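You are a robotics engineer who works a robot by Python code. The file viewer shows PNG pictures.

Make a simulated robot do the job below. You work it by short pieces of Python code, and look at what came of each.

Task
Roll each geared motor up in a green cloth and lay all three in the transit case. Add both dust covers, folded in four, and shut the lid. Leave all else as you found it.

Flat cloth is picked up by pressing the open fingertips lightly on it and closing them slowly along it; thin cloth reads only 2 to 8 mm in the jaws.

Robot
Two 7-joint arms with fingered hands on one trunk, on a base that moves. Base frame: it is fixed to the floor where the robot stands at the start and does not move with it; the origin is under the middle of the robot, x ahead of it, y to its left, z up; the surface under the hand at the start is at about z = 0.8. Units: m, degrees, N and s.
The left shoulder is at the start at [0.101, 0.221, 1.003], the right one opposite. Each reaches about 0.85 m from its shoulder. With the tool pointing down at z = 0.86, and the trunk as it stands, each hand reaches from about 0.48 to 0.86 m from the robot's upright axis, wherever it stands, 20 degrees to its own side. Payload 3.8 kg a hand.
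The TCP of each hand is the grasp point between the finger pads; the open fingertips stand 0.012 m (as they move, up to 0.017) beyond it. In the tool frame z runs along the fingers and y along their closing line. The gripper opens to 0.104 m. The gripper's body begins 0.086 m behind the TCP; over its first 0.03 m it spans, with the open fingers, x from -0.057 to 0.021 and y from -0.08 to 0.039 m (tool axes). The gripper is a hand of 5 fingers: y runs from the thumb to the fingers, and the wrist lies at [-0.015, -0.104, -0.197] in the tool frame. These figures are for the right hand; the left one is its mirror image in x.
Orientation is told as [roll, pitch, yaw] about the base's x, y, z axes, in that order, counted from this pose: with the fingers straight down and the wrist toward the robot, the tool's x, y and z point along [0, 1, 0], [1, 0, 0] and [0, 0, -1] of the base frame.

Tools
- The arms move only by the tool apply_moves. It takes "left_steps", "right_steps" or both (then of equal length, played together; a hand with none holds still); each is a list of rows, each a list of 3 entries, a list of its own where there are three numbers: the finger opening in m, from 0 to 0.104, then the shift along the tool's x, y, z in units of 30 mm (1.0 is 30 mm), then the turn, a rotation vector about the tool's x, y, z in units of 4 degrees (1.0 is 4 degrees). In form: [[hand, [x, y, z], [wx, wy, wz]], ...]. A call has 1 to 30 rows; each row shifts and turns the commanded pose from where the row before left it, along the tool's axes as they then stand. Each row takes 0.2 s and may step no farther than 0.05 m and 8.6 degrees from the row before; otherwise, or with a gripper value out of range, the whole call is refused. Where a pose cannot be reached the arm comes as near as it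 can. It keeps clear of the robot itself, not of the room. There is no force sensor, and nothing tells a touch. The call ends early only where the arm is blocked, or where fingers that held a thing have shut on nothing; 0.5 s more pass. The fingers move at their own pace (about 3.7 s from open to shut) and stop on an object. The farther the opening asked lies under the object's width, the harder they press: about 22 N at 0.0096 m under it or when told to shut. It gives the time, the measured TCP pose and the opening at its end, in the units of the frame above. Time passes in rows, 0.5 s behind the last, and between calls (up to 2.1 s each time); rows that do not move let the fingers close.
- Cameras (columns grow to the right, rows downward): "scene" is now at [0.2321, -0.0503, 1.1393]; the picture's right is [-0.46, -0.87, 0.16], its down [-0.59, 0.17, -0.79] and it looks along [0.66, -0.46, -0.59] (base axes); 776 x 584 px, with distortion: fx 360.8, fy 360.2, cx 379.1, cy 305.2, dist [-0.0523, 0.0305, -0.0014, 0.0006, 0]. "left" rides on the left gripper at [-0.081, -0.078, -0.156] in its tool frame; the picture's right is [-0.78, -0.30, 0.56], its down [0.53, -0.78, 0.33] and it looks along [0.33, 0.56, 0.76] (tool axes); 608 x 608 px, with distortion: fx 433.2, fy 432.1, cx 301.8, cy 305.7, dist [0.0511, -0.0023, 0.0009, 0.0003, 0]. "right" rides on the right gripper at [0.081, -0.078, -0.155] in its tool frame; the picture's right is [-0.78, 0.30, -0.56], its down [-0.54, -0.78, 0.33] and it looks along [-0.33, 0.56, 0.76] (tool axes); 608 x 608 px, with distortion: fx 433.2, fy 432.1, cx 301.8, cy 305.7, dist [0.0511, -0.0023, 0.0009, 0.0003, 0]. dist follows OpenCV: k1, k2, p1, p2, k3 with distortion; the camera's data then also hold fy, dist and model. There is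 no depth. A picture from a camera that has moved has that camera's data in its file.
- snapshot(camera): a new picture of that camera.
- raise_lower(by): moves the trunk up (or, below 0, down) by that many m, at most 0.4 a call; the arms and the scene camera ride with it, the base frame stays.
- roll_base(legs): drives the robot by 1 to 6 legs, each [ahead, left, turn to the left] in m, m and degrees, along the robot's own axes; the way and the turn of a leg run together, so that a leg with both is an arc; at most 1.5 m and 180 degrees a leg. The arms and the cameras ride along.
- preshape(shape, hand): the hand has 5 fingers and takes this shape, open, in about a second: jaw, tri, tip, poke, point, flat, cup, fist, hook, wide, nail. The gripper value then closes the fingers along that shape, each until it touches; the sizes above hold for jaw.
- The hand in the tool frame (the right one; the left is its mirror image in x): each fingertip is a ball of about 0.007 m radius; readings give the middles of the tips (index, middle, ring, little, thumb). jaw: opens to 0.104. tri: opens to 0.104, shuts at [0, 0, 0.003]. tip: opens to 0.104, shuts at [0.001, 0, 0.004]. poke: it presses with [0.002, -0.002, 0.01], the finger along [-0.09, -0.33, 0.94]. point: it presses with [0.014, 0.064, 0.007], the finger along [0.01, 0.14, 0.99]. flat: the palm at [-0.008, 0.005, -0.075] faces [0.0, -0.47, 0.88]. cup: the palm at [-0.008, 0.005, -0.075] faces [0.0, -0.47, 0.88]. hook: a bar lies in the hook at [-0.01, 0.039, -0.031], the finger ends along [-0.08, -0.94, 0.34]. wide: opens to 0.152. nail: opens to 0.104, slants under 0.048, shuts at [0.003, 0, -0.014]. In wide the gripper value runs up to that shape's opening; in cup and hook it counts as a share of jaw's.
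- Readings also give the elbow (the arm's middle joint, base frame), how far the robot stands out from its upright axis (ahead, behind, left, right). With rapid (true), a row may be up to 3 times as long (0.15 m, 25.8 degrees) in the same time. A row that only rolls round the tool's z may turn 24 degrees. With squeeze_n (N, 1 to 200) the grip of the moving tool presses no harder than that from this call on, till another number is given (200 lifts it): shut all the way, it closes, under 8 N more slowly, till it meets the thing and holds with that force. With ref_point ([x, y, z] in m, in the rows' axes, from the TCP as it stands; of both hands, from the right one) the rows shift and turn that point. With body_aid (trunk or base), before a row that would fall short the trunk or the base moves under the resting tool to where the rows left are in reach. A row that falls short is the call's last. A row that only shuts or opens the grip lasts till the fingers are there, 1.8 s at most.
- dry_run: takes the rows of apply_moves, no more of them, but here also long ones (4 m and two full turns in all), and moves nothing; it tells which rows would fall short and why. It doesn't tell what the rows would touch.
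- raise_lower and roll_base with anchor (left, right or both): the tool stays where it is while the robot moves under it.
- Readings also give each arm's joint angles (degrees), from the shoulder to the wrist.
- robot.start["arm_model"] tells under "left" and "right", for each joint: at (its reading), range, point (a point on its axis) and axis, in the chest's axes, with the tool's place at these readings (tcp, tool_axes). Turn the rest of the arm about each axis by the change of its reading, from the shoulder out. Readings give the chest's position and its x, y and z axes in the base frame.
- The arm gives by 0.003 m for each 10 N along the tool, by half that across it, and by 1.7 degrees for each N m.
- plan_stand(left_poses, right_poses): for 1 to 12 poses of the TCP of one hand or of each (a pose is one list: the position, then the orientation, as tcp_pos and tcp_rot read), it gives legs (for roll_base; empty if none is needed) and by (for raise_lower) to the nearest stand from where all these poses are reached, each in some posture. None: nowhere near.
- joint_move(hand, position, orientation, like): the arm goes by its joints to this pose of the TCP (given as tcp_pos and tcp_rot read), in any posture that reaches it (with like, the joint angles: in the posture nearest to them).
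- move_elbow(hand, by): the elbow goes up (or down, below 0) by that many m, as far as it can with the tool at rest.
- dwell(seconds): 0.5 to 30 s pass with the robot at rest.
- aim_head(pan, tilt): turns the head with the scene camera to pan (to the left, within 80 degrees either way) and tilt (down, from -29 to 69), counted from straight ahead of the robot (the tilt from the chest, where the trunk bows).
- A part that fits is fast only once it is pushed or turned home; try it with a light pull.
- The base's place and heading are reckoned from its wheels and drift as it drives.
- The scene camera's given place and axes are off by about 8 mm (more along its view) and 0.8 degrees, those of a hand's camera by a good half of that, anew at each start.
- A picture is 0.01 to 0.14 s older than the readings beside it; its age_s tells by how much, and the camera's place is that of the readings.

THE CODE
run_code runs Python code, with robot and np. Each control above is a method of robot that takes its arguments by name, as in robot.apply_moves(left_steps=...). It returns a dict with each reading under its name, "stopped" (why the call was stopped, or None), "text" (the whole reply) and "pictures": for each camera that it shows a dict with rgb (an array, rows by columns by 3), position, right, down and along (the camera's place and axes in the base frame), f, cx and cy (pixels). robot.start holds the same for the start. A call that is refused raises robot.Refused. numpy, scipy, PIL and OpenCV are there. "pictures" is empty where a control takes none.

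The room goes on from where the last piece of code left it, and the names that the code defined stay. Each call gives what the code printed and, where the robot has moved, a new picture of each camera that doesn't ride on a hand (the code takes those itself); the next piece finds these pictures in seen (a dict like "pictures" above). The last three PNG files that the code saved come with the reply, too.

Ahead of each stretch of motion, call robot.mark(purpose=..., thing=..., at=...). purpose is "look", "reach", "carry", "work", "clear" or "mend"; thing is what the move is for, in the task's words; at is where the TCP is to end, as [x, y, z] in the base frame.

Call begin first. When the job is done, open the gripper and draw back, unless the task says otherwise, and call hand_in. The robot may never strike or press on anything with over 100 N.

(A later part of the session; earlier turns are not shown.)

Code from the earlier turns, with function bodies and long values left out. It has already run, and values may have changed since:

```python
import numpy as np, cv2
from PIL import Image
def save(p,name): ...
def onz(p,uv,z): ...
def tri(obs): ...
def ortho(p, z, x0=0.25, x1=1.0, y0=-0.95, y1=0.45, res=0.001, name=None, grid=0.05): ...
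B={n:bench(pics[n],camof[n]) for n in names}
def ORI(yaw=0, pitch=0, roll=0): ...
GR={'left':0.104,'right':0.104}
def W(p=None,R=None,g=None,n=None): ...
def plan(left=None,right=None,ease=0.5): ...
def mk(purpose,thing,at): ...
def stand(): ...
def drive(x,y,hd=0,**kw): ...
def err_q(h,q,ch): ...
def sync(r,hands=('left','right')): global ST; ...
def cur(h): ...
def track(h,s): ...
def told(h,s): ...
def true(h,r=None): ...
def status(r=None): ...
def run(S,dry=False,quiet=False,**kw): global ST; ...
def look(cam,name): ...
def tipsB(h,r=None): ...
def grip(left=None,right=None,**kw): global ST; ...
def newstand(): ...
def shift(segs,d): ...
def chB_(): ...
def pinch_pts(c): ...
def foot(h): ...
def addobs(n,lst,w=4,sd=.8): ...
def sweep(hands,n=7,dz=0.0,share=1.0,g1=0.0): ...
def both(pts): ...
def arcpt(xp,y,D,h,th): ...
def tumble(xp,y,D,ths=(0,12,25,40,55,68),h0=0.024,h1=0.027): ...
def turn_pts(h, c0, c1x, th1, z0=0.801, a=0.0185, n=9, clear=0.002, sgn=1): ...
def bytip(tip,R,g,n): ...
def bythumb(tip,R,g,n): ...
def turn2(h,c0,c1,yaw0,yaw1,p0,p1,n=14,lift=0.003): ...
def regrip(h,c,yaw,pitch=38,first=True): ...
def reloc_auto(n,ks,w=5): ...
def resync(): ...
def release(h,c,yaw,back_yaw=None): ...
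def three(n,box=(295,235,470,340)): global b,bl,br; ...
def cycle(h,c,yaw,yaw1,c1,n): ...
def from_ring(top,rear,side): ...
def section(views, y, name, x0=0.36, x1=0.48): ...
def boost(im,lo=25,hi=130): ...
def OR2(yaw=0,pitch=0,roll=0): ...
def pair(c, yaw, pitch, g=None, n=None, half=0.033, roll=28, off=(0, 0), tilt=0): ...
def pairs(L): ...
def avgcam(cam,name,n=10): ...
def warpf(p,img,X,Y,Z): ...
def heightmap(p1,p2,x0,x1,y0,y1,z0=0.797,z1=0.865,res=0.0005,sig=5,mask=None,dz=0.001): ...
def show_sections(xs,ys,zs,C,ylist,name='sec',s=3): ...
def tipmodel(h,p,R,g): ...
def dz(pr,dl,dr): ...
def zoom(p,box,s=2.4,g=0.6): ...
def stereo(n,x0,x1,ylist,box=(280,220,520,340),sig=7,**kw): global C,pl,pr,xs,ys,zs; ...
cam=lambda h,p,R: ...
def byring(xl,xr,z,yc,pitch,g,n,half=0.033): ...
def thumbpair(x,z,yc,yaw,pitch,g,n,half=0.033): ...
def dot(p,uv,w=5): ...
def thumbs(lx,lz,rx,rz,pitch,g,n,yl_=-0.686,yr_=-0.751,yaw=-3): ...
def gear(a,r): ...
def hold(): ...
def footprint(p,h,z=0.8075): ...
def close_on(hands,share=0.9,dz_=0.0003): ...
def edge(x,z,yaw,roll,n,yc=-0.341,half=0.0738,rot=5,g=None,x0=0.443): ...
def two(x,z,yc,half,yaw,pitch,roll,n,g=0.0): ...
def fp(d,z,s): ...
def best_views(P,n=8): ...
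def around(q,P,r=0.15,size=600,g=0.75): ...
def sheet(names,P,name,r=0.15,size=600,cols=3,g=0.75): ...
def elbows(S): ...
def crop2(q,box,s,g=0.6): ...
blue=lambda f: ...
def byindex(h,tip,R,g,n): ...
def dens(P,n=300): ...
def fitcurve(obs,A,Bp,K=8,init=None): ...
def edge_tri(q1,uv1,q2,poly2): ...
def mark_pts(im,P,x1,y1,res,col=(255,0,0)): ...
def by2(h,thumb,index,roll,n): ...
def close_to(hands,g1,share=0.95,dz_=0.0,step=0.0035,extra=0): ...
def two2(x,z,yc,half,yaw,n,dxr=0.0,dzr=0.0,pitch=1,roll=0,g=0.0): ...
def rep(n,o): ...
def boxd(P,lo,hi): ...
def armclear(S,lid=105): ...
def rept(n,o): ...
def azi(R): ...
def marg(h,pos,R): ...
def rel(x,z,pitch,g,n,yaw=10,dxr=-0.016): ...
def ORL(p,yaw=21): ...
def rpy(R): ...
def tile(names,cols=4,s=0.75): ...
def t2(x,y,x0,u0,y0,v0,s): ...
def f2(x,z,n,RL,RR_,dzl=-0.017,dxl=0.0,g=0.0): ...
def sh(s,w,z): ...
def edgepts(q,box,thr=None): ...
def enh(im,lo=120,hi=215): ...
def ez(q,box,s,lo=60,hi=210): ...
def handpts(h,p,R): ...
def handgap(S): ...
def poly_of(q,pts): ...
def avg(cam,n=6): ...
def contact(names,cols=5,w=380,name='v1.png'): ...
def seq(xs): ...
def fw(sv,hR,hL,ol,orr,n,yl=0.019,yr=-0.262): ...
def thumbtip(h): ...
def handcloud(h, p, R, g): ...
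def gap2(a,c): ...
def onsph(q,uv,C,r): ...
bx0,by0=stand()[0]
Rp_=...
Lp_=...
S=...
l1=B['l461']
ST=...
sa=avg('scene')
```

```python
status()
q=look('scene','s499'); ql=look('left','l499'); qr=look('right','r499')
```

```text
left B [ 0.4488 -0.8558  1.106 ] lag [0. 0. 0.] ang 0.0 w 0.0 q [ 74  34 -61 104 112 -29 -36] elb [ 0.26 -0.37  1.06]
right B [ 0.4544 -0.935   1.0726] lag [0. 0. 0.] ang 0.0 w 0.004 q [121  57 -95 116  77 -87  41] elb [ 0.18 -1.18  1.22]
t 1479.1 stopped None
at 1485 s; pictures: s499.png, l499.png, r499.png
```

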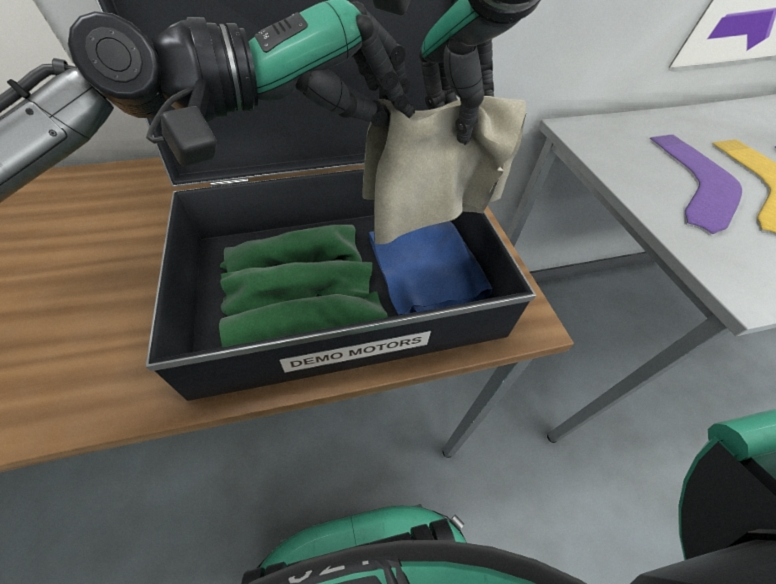

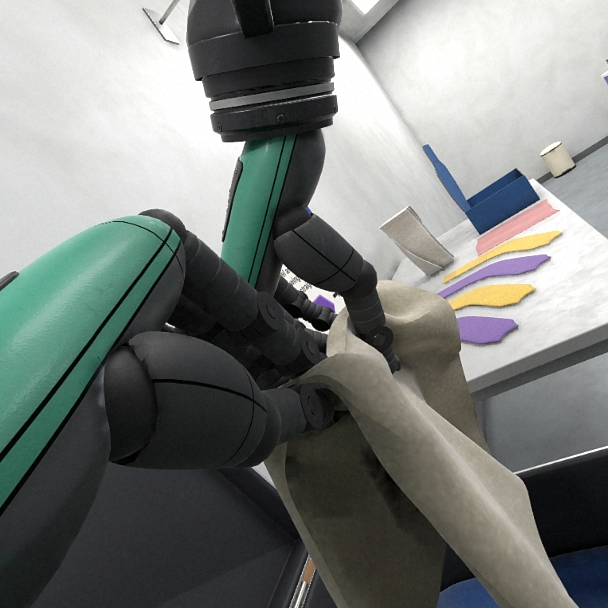

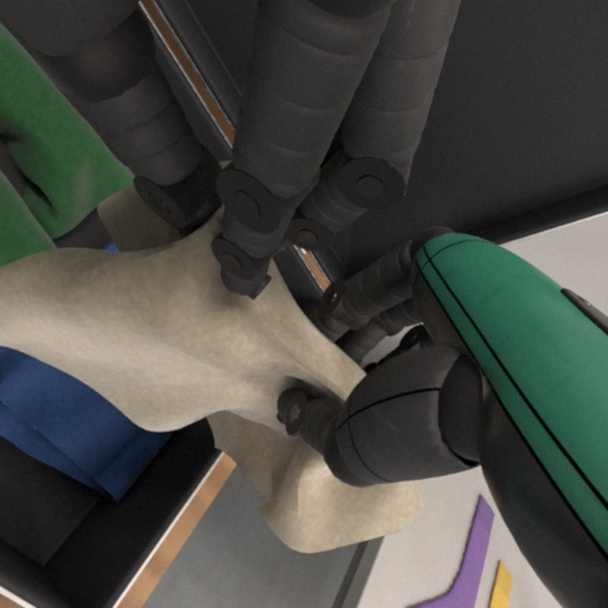

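```python
def caseclear(h,p,R,g,lid=105):
    A,ra=handcloud(h,p,R,g)
    walls={'near':([0.331,-1.03,0.8],[0.341,-0.545,0.905]),'far':([0.648,-1.03,0.8],[0.66,-0.545,0.905]),'right':([0.331,-1.032,0.8],[0.66,-1.022,0.905]),'left':([0.331,-0.552,0.8],[0.66,-0.544,0.905]),'rolls':([0.36,-0.80,0.8],[0.60,-0.62,0.855]),'blue':([0.385,-1.02,0.8],[0.585,-0.858,0.82])}
    o={}
    for k,(lo,hi) in walls.items():
        d=boxd(A,np.array(lo),np.array(hi))-ra; o[k]=(round(float(d.min()),3),int(d.argmin()))
    a=np.radians(lid); u=np.array([-np.cos(a),0,np.sin(a)]); nrm=np.array([np.sin(a),0,np.cos(a)]); H=np.array([0.662,0,0.908])
    Q=np.c_[(A-H)@u,A[:,1],(A-H)@nrm]; d=boxd(Q,np.array([0,-1.03,0]),np.array([0.325,-0.547,0.032]))-ra; o['lid']=(round(float(d.min()),3),int(d.argmin()))
    return o
L1=[(W([0.415,-0.843,0.995],ORI(-78,42,0),0.0,7),W([0.42,-0.924,0.963],ORI(14,-12,-16),0.0,7)),
    (W([0.49,-0.843,0.935],ORI(-74,35,0),0.0,6),W([0.48,-0.924,0.905],ORI(14,-20,-15),0.0,6)),
    (W([0.57,-0.843,0.865],ORI(-70,30,0),0.0,7),W([0.545,-0.924,0.845],ORI(14,-25,-12),0.0,7))]
S=plan(**pairs(L1)); run(S,dry=True); armclear(S); print(GR)
for i in range(0,len(S['left']),2):
    a,c=S['left'][i],S['right'][i]; print(i,a[0].round(3),c[0].round(3),round(np.linalg.norm(a[0]-c[0]),3),gap2(a,c))
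print(caseclear('left',*S['left'][-1])); print(caseclear('right',*S['right'][-1]))
```

```text
20 rows: every row is in reach
left axis to case (np.float64(0.079), 19, 23) lid (np.float64(0.157), 19, 23) table (np.float64(0.184), 19, 23)
right axis to case (np.float64(0.161), 19, 23) lid (np.float64(0.172), 19, 23) table (np.float64(0.266), 19, 23)
{'left': np.float64(0.0), 'right': np.float64(0.0)}
0 [ 0.445 -0.854  1.096] [ 0.451 -0.934  1.062] 0.086 (np.float64(0.021), (np.int64(7), np.int64(20)))
2 [ 0.433 -0.85   1.064] [ 0.438 -0.93   1.031] 0.087 (np.float64(0.02), (np.int64(7), np.int64(20)))
4 [ 0.421 -0.845  1.026] [ 0.426 -0.926  0.994] 0.087 (np.float64(0.019), (np.int64(7), np.int64(20)))
6 [ 0.415 -0.843  0.995] [ 0.42  -0.924  0.963] 0.087 (np.float64(0.017), (np.int64(7), np.int64(20)))
8 [ 0.429 -0.843  0.973] [ 0.431 -0.924  0.941] 0.087 (np.float64(0.015), (np.int64(7), np.int64(20)))
10 [ 0.46  -0.843  0.954] [ 0.456 -0.924  0.923] 0.087 (np.float64(0.013), (np.int64(7), np.int64(20)))
12 [ 0.49  -0.843  0.935] [ 0.48  -0.924  0.905] 0.087 (np.float64(0.01), (np.int64(20), np.int64(36)))
14 [ 0.516 -0.843  0.913] [ 0.501 -0.924  0.886] 0.087 (np.float64(0.011), (np.int64(7), np.int64(20)))
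16 [ 0.542 -0.843  0.89 ] [ 0.522 -0.924  0.866] 0.087 (np.float64(0.011), (np.int64(2), np.int64(20)))
18 [ 0.563 -0.843  0.871] [ 0.539 -0.924  0.85 ] 0.087 (np.float64(0.011), (np.int64(2), np.int64(20)))
{'near': (0.094, 36), 'far': (0.023, 16), 'right': (0.157, 2), 'left': (0.086, 35), 'rolls': (0.009, 30), 'blue': (0.036, 29), 'lid': (0.037, 16)}
{'near': (0.174, 31), 'far': (0.03, 18), 'right': (0.048, 15), 'left': (0.254, 36), 'rolls': (0.09, 3), 'blue': (0.008, 0), 'lid': (0.044, 18)}
at 1485 s; pictures: scene
```

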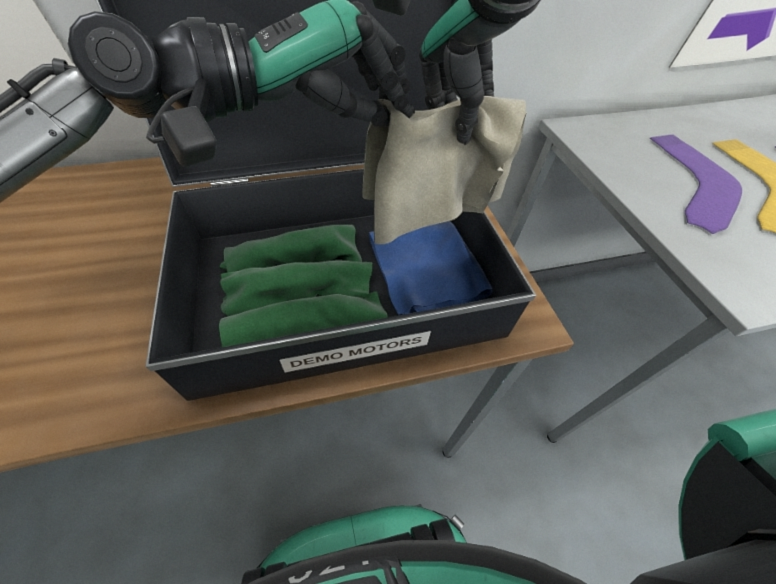

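```python
mk('carry','beige dust cover',[0.548,-0.924,0.845])
L1=[(W([0.42,-0.846,1.05],ORI(-80,45,0),0.0,5),W([0.425,-0.926,1.017],ORI(14,-10,-16),0.0,5)),
    (W([0.397,-0.843,1.0],ORI(-78,42,0),0.0,5),W([0.402,-0.924,0.968],ORI(14,-12,-16),0.0,5))]
S=plan(**pairs(L1)); 
if run(S,dry=True):
    armclear(S); print(caseclear('left',*S['left'][-1]),caseclear('right',*S['right'][-1])); run(S)
    q=look('scene','s500'); ql=look('left','l500'); qr=look('right','r500')
```

```text
10 rows: every row is in reach
left axis to case (np.float64(0.164), 9, 19) lid (np.float64(0.294), 0, 23) table (np.float64(0.256), 4, 11)
right axis to case (np.float64(0.273), 9, 23) lid (np.float64(0.378), 0, 23) table (np.float64(0.378), 9, 23)
{'near': (0.094, 30), 'far': (0.223, 15), 'right': (0.187, 0), 'left': (0.143, 35), 'rolls': (0.132, 30), 'blue': (0.166, 29), 'lid': (0.23, 15)} {'near': (0.074, 29), 'far': (0.214, 12), 'right': (0.09, 10), 'left': (0.309, 36), 'rolls': (0.148, 0), 'blue': (0.132, 0), 'lid': (0.22, 17)}
left B [ 0.3973 -0.8412  1.    ] lag [0.1 1.8 0.1] ang 0.3 w 0.0 q [ 70  42 -73 116  96 -19 -25] elb [ 0.23 -0.33  1.05]
right B [ 0.4025 -0.9212  0.9691] lag [0.4 2.8 1.1] ang 0.4 w 0.004 q [ 114   60 -102  129   68  -84   52] elb [ 0.18 -1.19  1.2 ]
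t 1487.0 stopped None
at 1488 s; pictures: scene, s500.png, l500.png, r500.png
```

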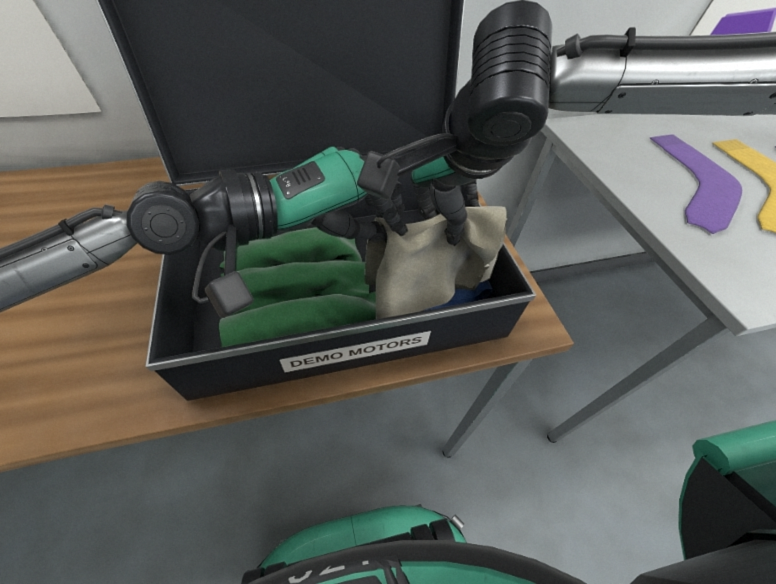

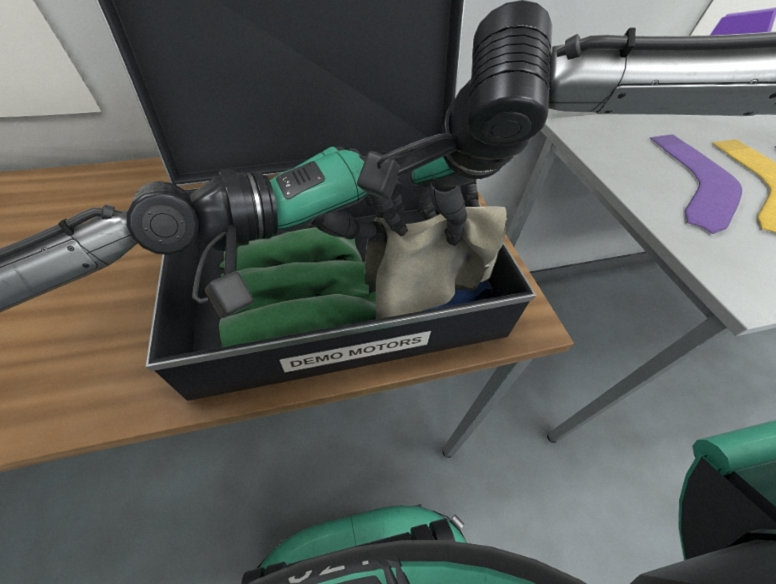

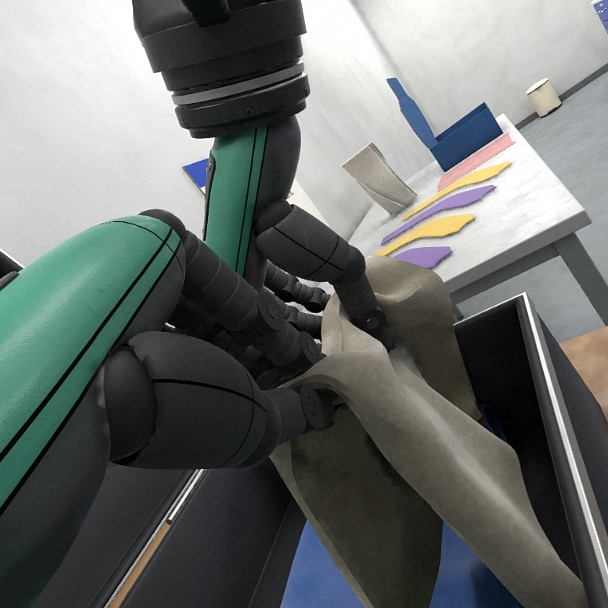

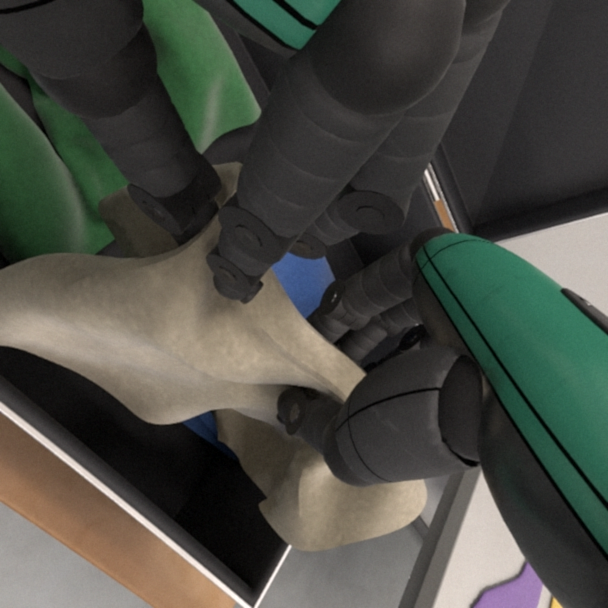

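```python
mk('carry','beige dust cover',[0.548,-0.924,0.845])
L1=[(W([0.44,-0.843,0.966],ORI(-76,39,0),0.0,4),W([0.44,-0.924,0.935],ORI(14,-16,-16),0.0,4)),
    (W([0.51,-0.843,0.922],ORI(-73,34,0),0.0,6),W([0.497,-0.924,0.893],ORI(14,-21,-14),0.0,6))]
S=plan(**pairs(L1)); 
if run(S,dry=True):
    armclear(S); print([gap2(a,c)[0] for a,c in zip(S['left'],S['right'])]); run(S)
    q=look('scene','s501'); ql=look('left','l501'); qr=look('right','r501')
```

```text
10 rows: every row is in reach
left axis to case (np.float64(0.122), 9, 23) lid (np.float64(0.219), 9, 23) table (np.float64(0.227), 9, 23)
right axis to case (np.float64(0.207), 9, 23) lid (np.float64(0.246), 9, 23) table (np.float64(0.312), 9, 23)
[np.float64(0.017), np.float64(0.016), np.float64(0.015), np.float64(0.014), np.float64(0.014), np.float64(0.013), np.float64(0.013), np.float64(0.012), np.float64(0.012), np.float64(0.011)]
left B [ 0.5103 -0.8415  0.9215] lag [ 0.2  1.5 -0.4] ang 0.5 w 0.0 q [ 68  29 -71  88 104 -28 -42] elb [ 0.26 -0.39  1.03]
right B [ 0.4982 -0.9215  0.8938] lag [1.2 2.5 0.9] ang 0.3 w 0.0033 q [ 104   44 -104   98   71  -76   41] elb [ 0.24 -1.13  1.17]
t 1490.7 stopped None
at 1493 s; pictures: scene, s501.png, l501.png, r501.png
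```

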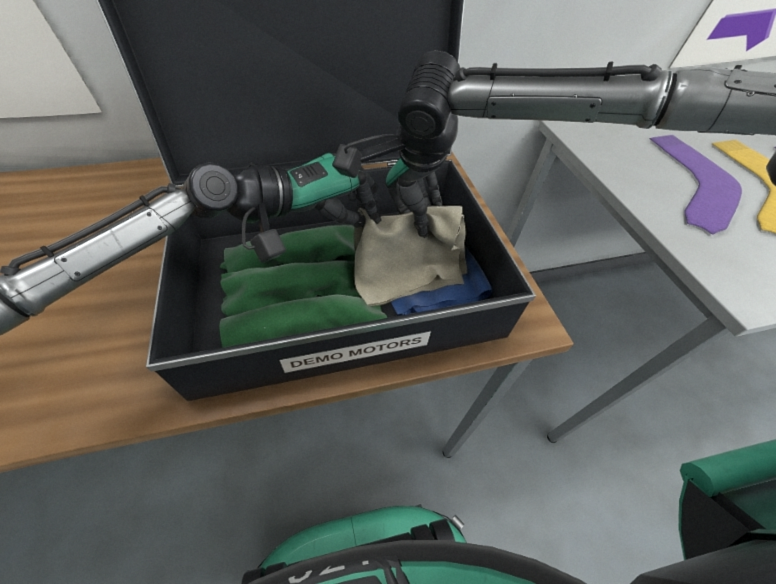

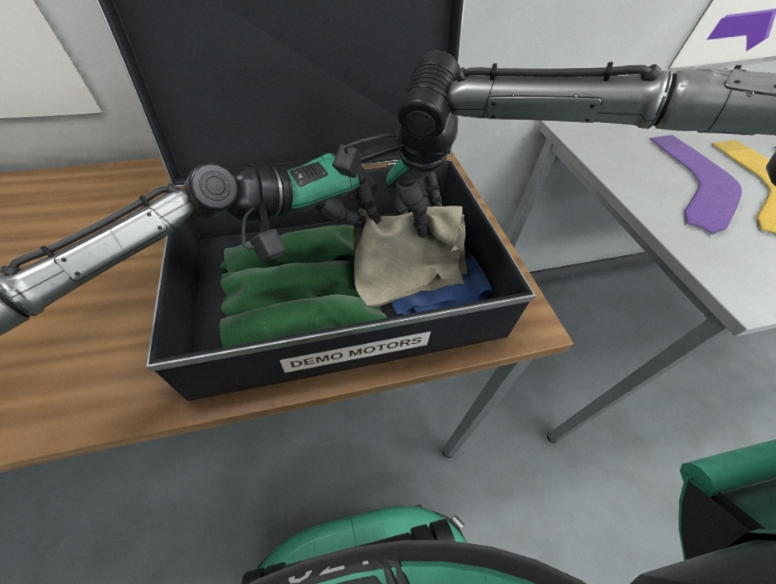

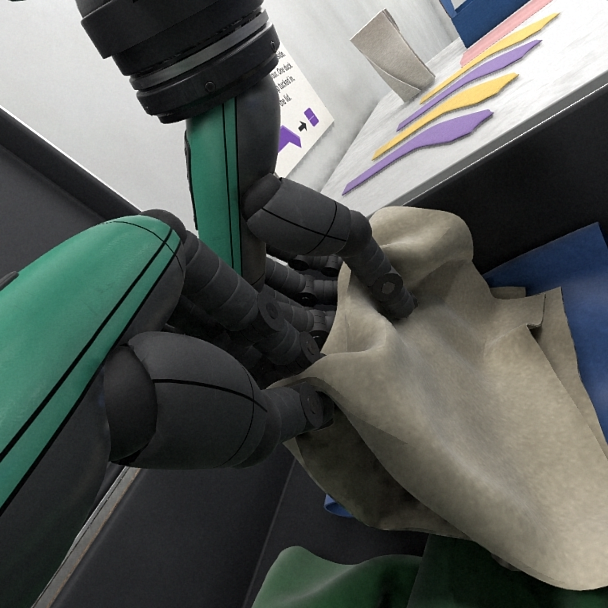

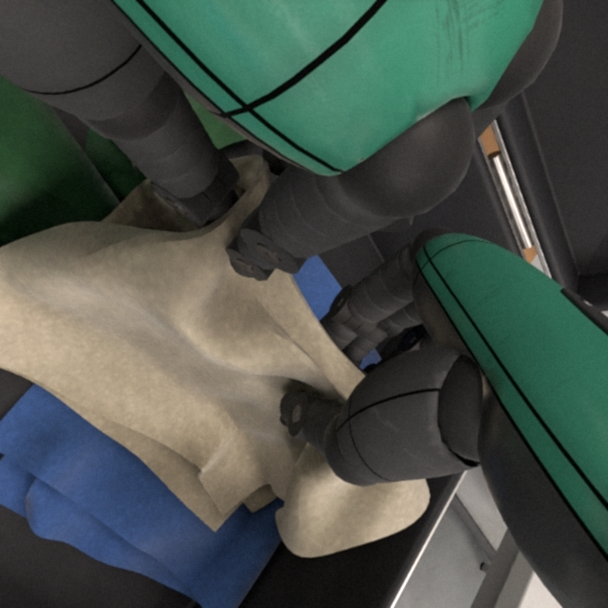

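```python
from PIL import Image
def zz(q,box,s,name,lo=0,hi=255):
    im=np.array(q['rgb']).astype(float); x0,y0,x1,y1=box; c=np.clip((im[y0:y1,x0:x1]-lo)/(hi-lo),0,1)*255
    Image.fromarray(c.astype(np.uint8)).resize(((x1-x0)*s,(y1-y0)*s),Image.BICUBIC).save(name+'.png')
zz(q,(340,180,500,320),6,'z1',10,190); zz(ql,(300,180,608,600),2,'z2',10,190); zz(qr,(120,300,450,600),3,'z3',10,210)
```

```text
at 1493 s; pictures: z1.png, z2.png, z3.png
```

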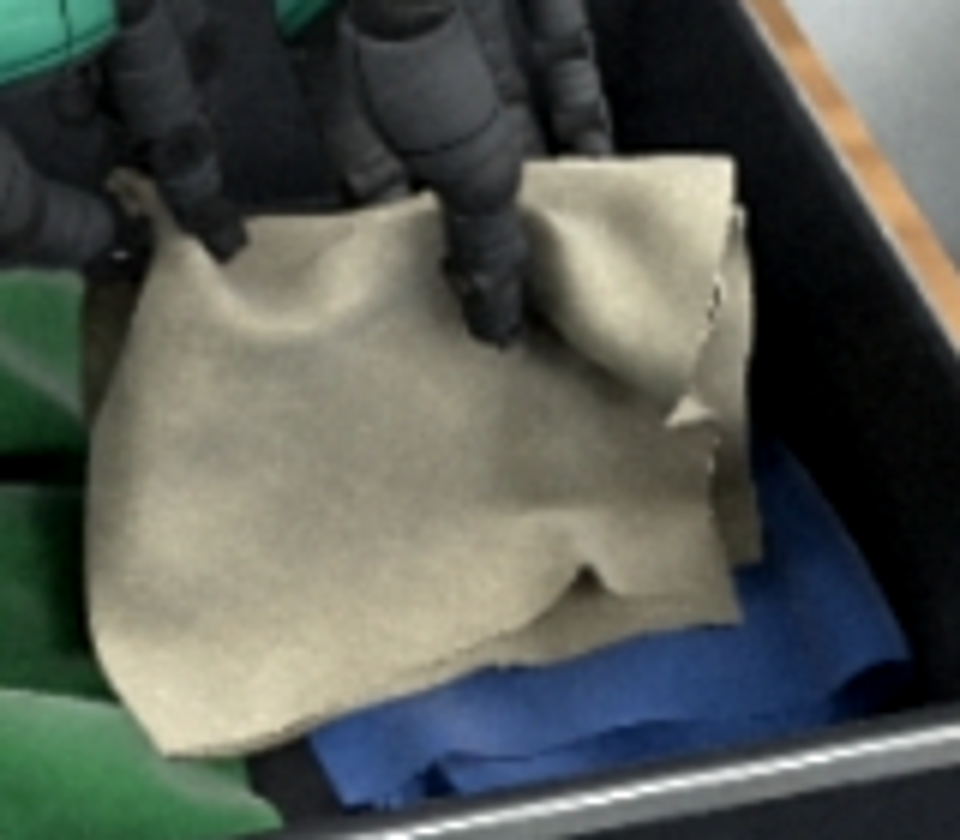

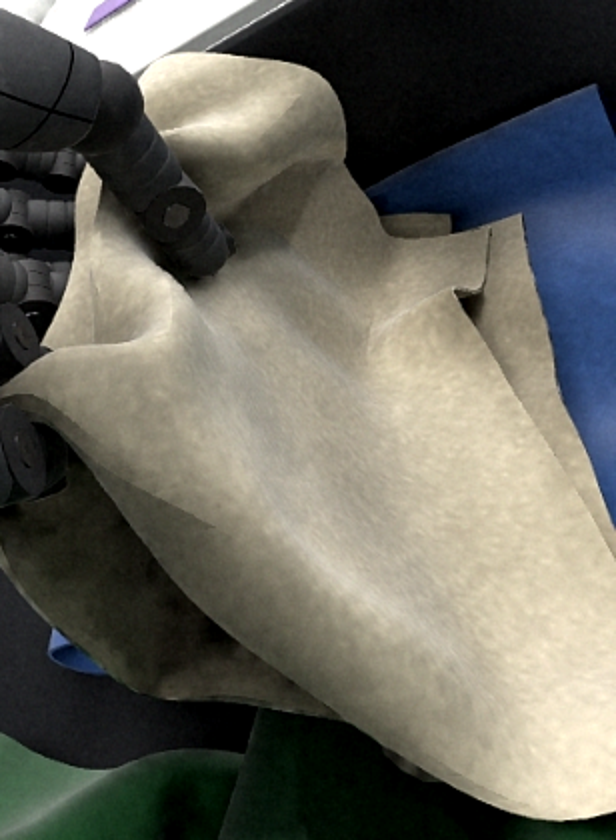

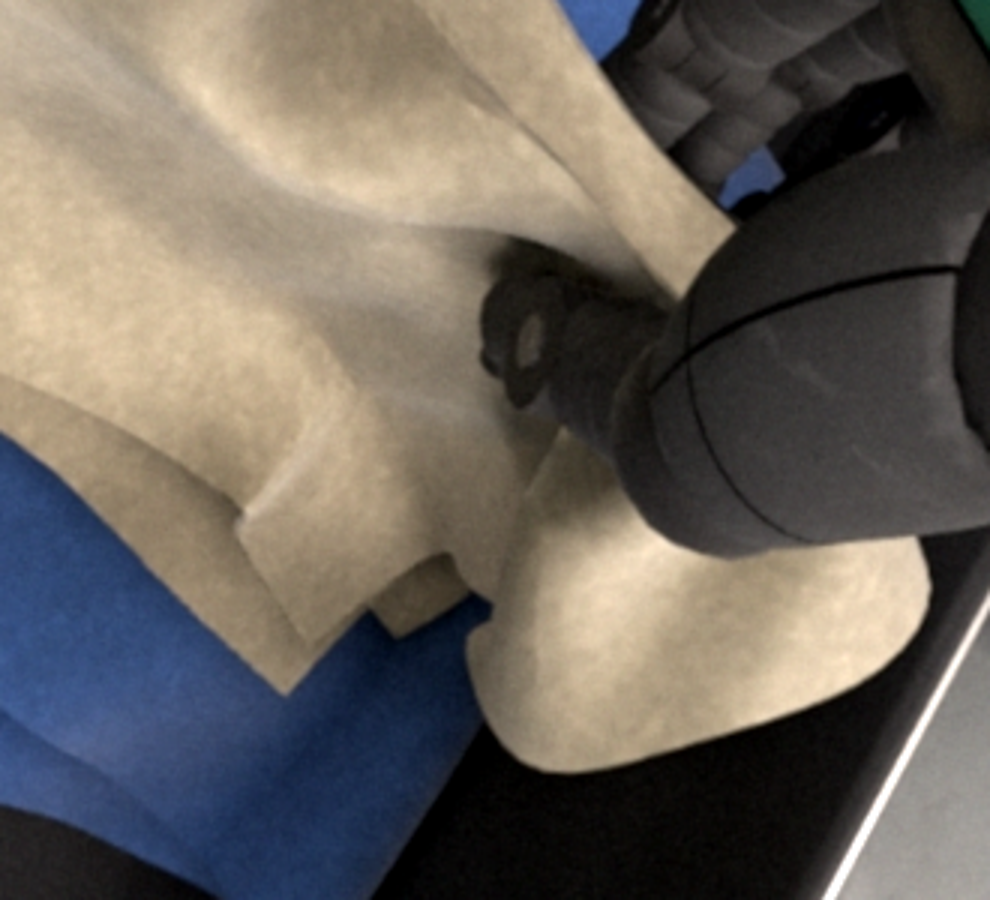

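```python
mk('carry','beige dust cover',[0.545,-0.93,0.845])
L1=[(W([0.571,-0.849,0.866],ORI(-70,30,0),0.0,7),W([0.545,-0.930,0.845],ORI(14,-26,-12),0.0,7))]
S=plan(**pairs(L1)); 
if run(S,dry=True):
    armclear(S); print([gap2(a,c)[0] for a,c in zip(S['left'],S['right'])]); print(caseclear('left',*S['left'][-1]),caseclear('right',*S['right'][-1])); run(S)
    q=look('scene','s502'); ql=look('left','l502'); qr=look('right','r502')
    zz(q,(340,180,500,320),6,'z1',10,190); save(ql,'l502'); save(qr,'r502')
```

```text
7 rows: every row is in reach
left axis to case (np.float64(0.08), 6, 23) lid (np.float64(0.157), 6, 23) table (np.float64(0.185), 6, 23)
right axis to case (np.float64(0.161), 6, 23) lid (np.float64(0.168), 6, 23) table (np.float64(0.266), 6, 23)
[np.float64(0.011), np.float64(0.011), np.float64(0.011), np.float64(0.011), np.float64(0.011), np.float64(0.01), np.float64(0.01)]
{'near': (0.096, 36), 'far': (0.022, 16), 'right': (0.151, 2), 'left': (0.092, 35), 'rolls': (0.015, 30), 'blue': (0.035, 29), 'lid': (0.036, 16)} {'near': (0.175, 31), 'far': (0.029, 18), 'right': (0.042, 15), 'left': (0.258, 36), 'rolls': (0.095, 3), 'blue': (0.008, 0), 'lid': (0.044, 18)}
left B [ 0.5704 -0.8487  0.8651] lag [-0.7  0.4 -0.9] ang 0.2 w 0.0 q [ 67  17 -68  66 106 -32 -53] elb [ 0.27 -0.45  1.01]
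right B [ 0.5465 -0.9273  0.8461] lag [1.5 2.7 1.1] ang 0.4 w 0.0033 q [  97   35 -103   76   76  -72   31] elb [ 0.27 -1.09  1.14]
t 1495.5 stopped None
at 1495 s; pictures: scene, z1.png, l502.png, r502.png
```

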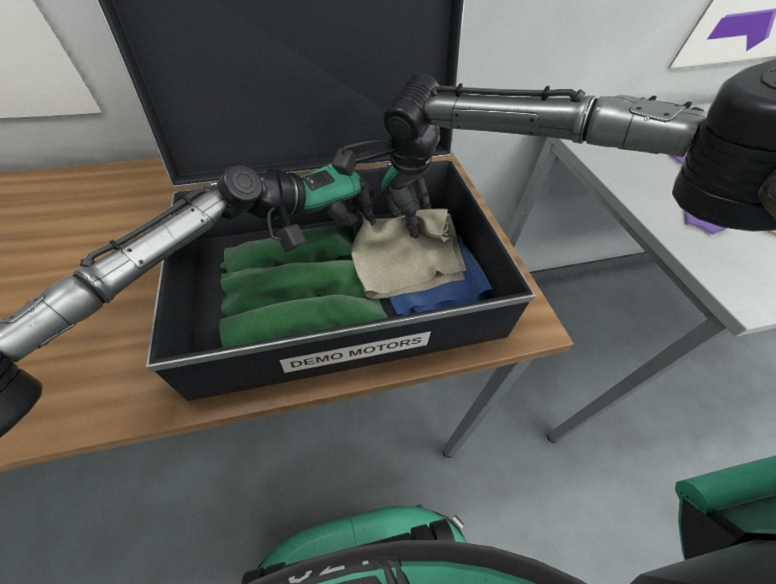

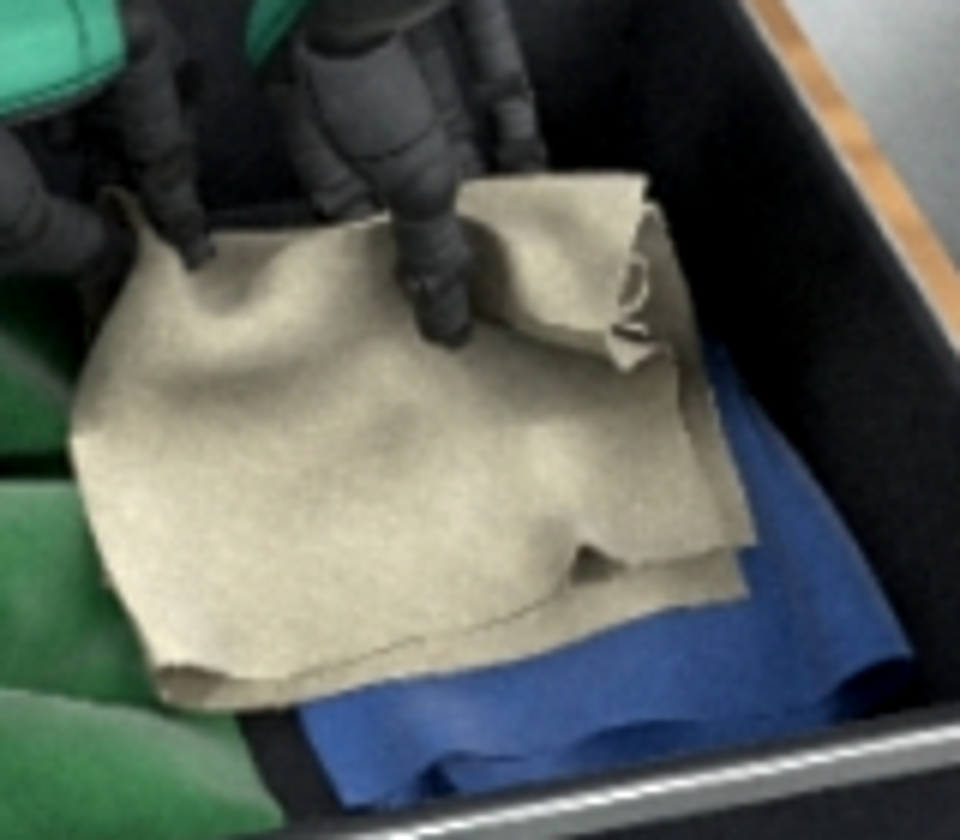

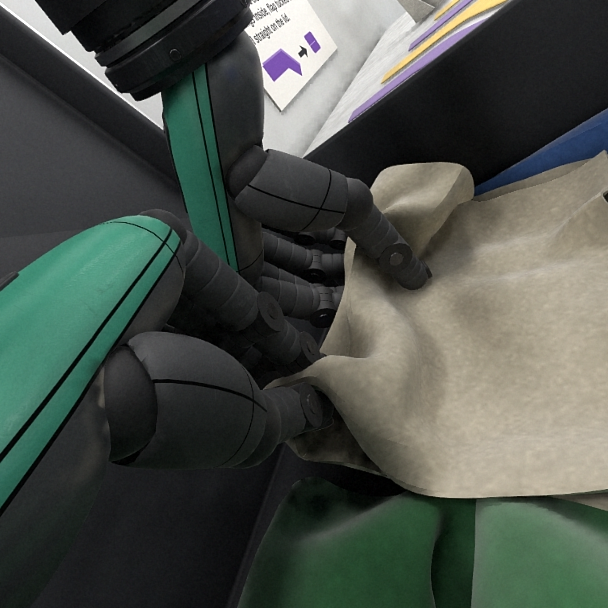

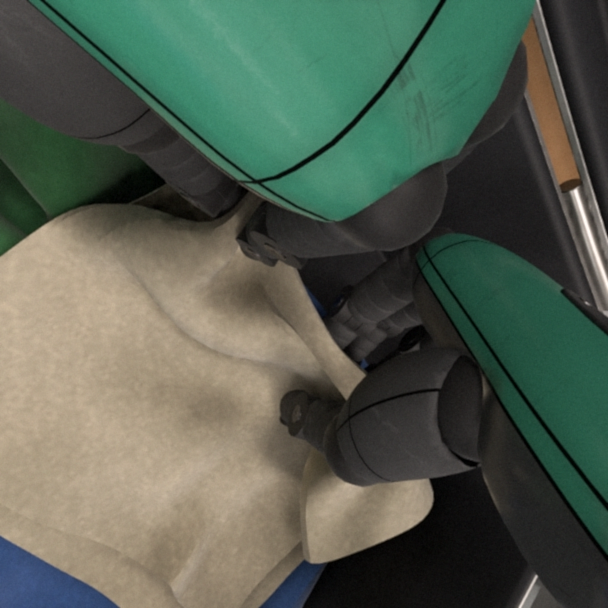

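```python
tt=thumbtip('right'); print(tt, tipsB('right').round(3), tipsB('left').round(3))
for pit,g,d in ((-26,0.018,0),(-18,0.035,0),(-13,0.05,0),(-13,0.05,0.012),(-5,0.05,0.02),(0,0.05,0.03)):
    w=bythumb(tt+np.array([d,0,0.004]),ORI(14,pit,-12),g,3); print(pit,g,d,w['p'].round(3),caseclear('right',w['p'],w['R'],g),gap2((*cur('left'),0),(w['p'],w['R'],g)), tipmodel('right',w['p'],w['R'],g).round(3)[[0,3]].tolist())
# geometry of the pleat
for uv,z in (((447,209),0.88),((444,239),0.86),((452,238),0.83),((466,281),0.825),((466,271),0.825),((367,297),0.85),((352,253),0.85)):
    print(uv,z,onz(q,uv,z).round(3))
print(tri([(q,(447,209)),(qr,(433,492))]), tri([(q,(444,240)),(qr,(306,562)),(ql,(473,182))]))
```

```text
[ 0.53715348 -0.93182963  0.84557848] [[ 0.554 -0.925  0.837]
 [ 0.555 -0.936  0.842]
 [ 0.558 -0.953  0.848]
 [ 0.565 -0.963  0.864]
 [ 0.54  -0.929  0.847]] [[ 0.566 -0.858  0.863]
 [ 0.585 -0.849  0.864]
 [ 0.596 -0.839  0.865]
 [ 0.608 -0.83   0.875]
 [ 0.569 -0.844  0.858]]
-26 0.018 0 [ 0.553 -0.929  0.845] {'near': (0.179, 31), 'far': (0.019, 18), 'right': (0.044, 15), 'left': (0.257, 36), 'rolls': (0.094, 3), 'blue': (0.004, 0), 'lid': (0.034, 18)} (np.float64(0.01), (np.int64(20), np.int64(36))) [[0.564, -0.922, 0.834], [0.584, -0.964, 0.857]]
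-18 0.035 0 [ 0.561 -0.927  0.845] {'near': (0.169, 36), 'far': (0.012, 17), 'right': (0.048, 15), 'left': (0.261, 36), 'rolls': (0.093, 2), 'blue': (0.003, 0), 'lid': (0.029, 18)} (np.float64(0.013), (np.int64(2), np.int64(20))) [[0.582, -0.918, 0.832], [0.599, -0.96, 0.857]]
-13 0.05 0 [ 0.569 -0.925  0.845] {'near': (0.162, 36), 'far': (0.004, 17), 'right': (0.052, 15), 'left': (0.262, 36), 'rolls': (0.092, 2), 'blue': (0.009, 0), 'lid': (0.024, 17)} (np.float64(0.014), (np.int64(2), np.int64(20))) [[0.597, -0.914, 0.833], [0.613, -0.956, 0.858]]
-13 0.05 0.012 [ 0.581 -0.925  0.845] {'near': (0.172, 36), 'far': (-0.008, 17), 'right': (0.052, 15), 'left': (0.262, 36), 'rolls': (0.095, 2), 'blue': (0.018, 0), 'lid': (0.013, 18)} (np.float64(0.014), (np.int64(20), np.int64(36))) [[0.609, -0.914, 0.833], [0.625, -0.956, 0.858]]
-5 0.05 0.02 [ 0.589 -0.924  0.85 ] {'near': (0.158, 36), 'far': (-0.009, 17), 'right': (0.054, 15), 'left': (0.267, 36), 'rolls': (0.097, 2), 'blue': (0.023, 29), 'lid': (0.005, 17)} (np.float64(0.022), (np.int64(7), np.int64(20))) [[0.618, -0.912, 0.842], [0.632, -0.954, 0.867]]
0 0.05 0.03 [ 0.599 -0.923  0.853] {'near': (0.154, 36), 'far': (-0.009, 12), 'right': (0.055, 15), 'left': (0.27, 36), 'rolls': (0.1, 1), 'blue': (0.023, 29), 'lid': (-0.002, 17)} (np.float64(0.025), (np.int64(7), np.int64(20))) [[0.628, -0.911, 0.847], [0.641, -0.954, 0.873]]
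(447, 209) 0.88 [ 0.553 -0.989  0.88 ]
(444, 239) 0.86 [ 0.503 -0.969  0.86 ]
(452, 238) 0.83 [ 0.531 -1.     0.83 ]
(466, 281) 0.825 [ 0.435 -0.99   0.825]
(466, 271) 0.825 [ 0.456 -0.998  0.825]
(367, 297) 0.85 [ 0.419 -0.819  0.85 ]
(352, 253) 0.85 [ 0.512 -0.815  0.85 ]
(array([ 0.5539, -0.9896,  0.8791]), [array([ 0. , -0.1]), array([-0.5, -0.1])]) (array([ 0.5005, -0.9685,  0.8608]), [array([ 0.2, -0.3]), array([-2. , -9.9]), array([ 2.5, -6.4])])
at 1495 s; pictures: none, as the robot has not moved
```

```python
mk('clear','beige dust cover',[0.57,-0.925,0.85])
ws=[bythumb(tt+np.array([0.001,0,0.004]),ORI(14,-21,-12),0.02,4),bythumb(tt+np.array([0.004,-0.002,0.005]),ORI(12,-8,-12),0.042,5)]
S=plan(right=ws)
print([caseclear('right',*s)['far'][0] for s in S['right']],[gap2((*cur('left'),0),s)[0] for s in S['right']])
if run(S,dry=True):
    run(S)
    q=look('scene','s503'); ql=look('left','l503'); qr=look('right','r503')
    zz(q,(340,180,500,320),6,'z1',10,190); save(ql,'l503'); save(qr,'r503')
```

```text
[0.027, 0.025, 0.023, 0.02, 0.018, 0.015, 0.013, 0.011, 0.01] [np.float64(0.011), np.float64(0.011), np.float64(0.012), np.float64(0.013), np.float64(0.014), np.float64(0.016), np.float64(0.017), np.float64(0.019), np.float64(0.02)]
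9 rows: every row is in reach
left B [ 0.5713 -0.8468  0.8658] lag [ 0.3  2.2 -0.2] ang 0.1 w 0.0 q [ 67  17 -69  67 106 -32 -53] elb [ 0.27 -0.45  1.02]
right B [ 0.5694 -0.9274  0.8508] lag [0.2 0.6 1.4] ang 0.2 w 0.0419 q [  97   43 -105   89   60  -59   43] elb [ 0.25 -1.13  1.14]
t 1498.3 stopped None
at 1498 s; pictures: scene, z1.png, l503.png, r503.png
```

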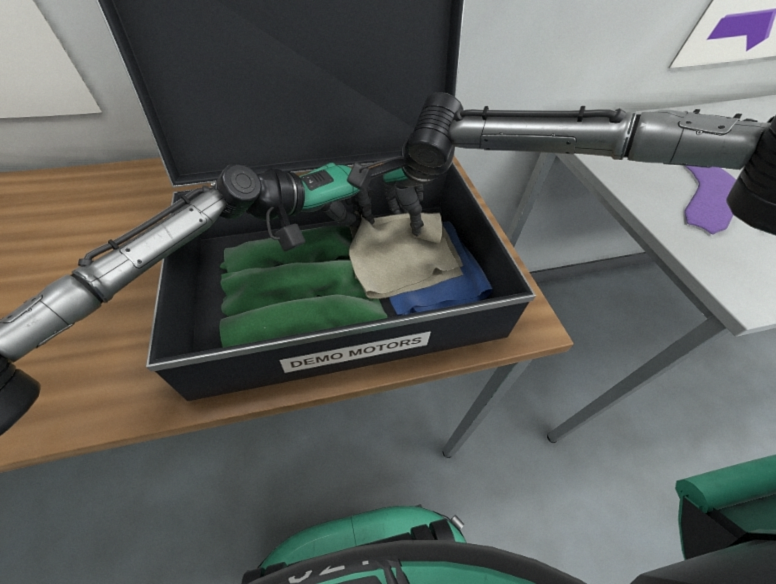

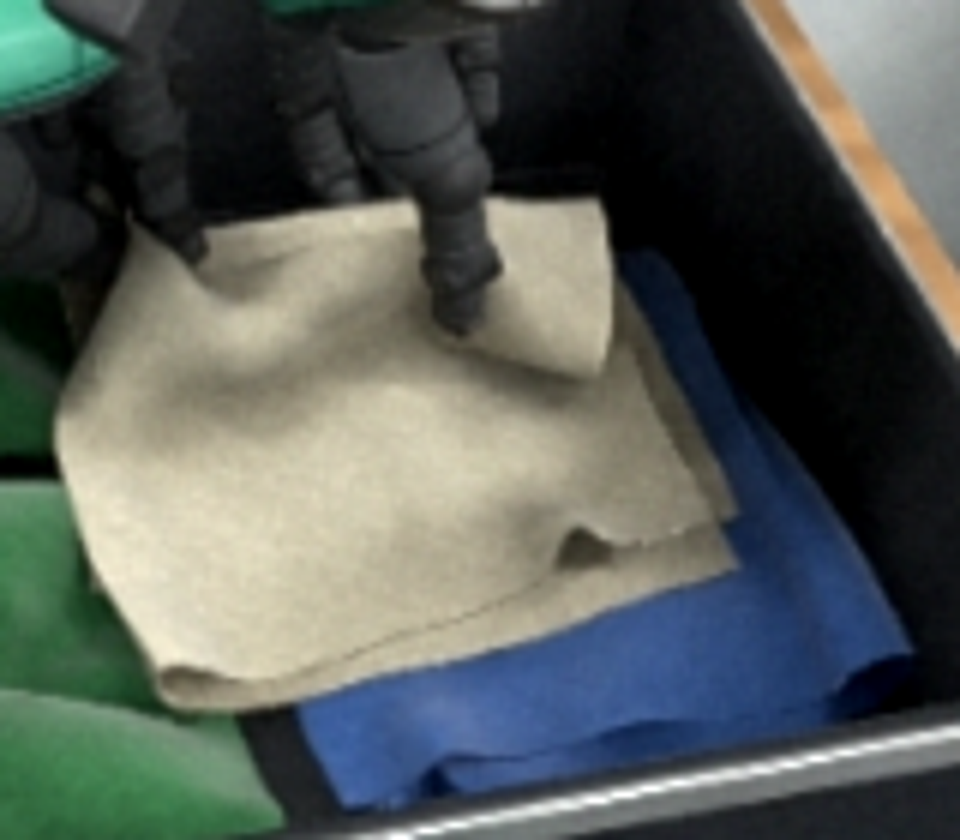

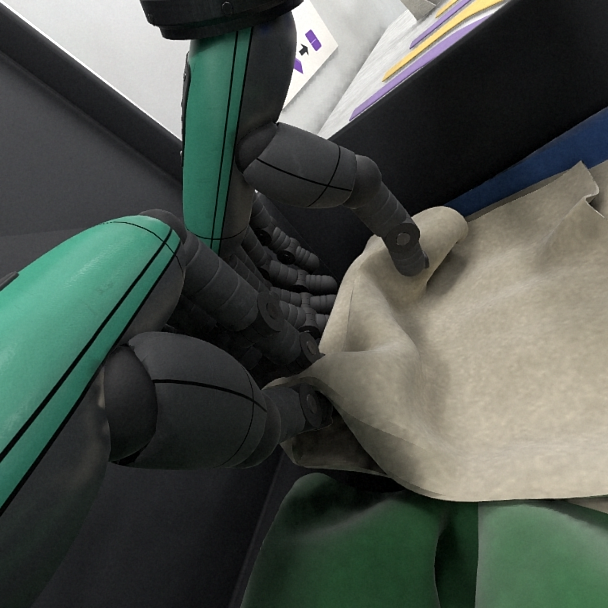

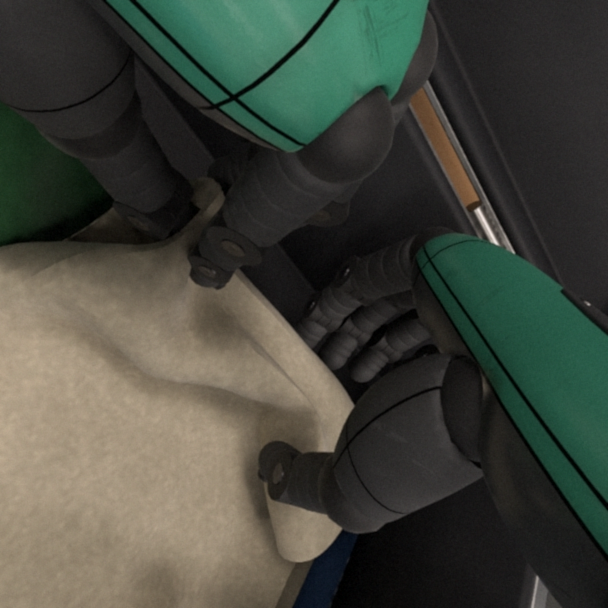

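```python
qa=avg('scene',4); qla=avg('left',4); qra=avg('right',4)
zz(qa,(380,190,480,290),9,'z1',10,190); zz(qla,(300,150,560,400),4,'z2',10,190); zz(qra,(200,300,420,608),3,'z3',10,210)
print(tipsB('right').round(3))
```

```text
[[ 0.595 -0.918  0.842]
 [ 0.599 -0.935  0.846]
 [ 0.603 -0.948  0.853]
 [ 0.608 -0.959  0.867]
 [ 0.541 -0.933  0.851]]
at 1498 s; pictures: z1.png, z2.png, z3.png
```

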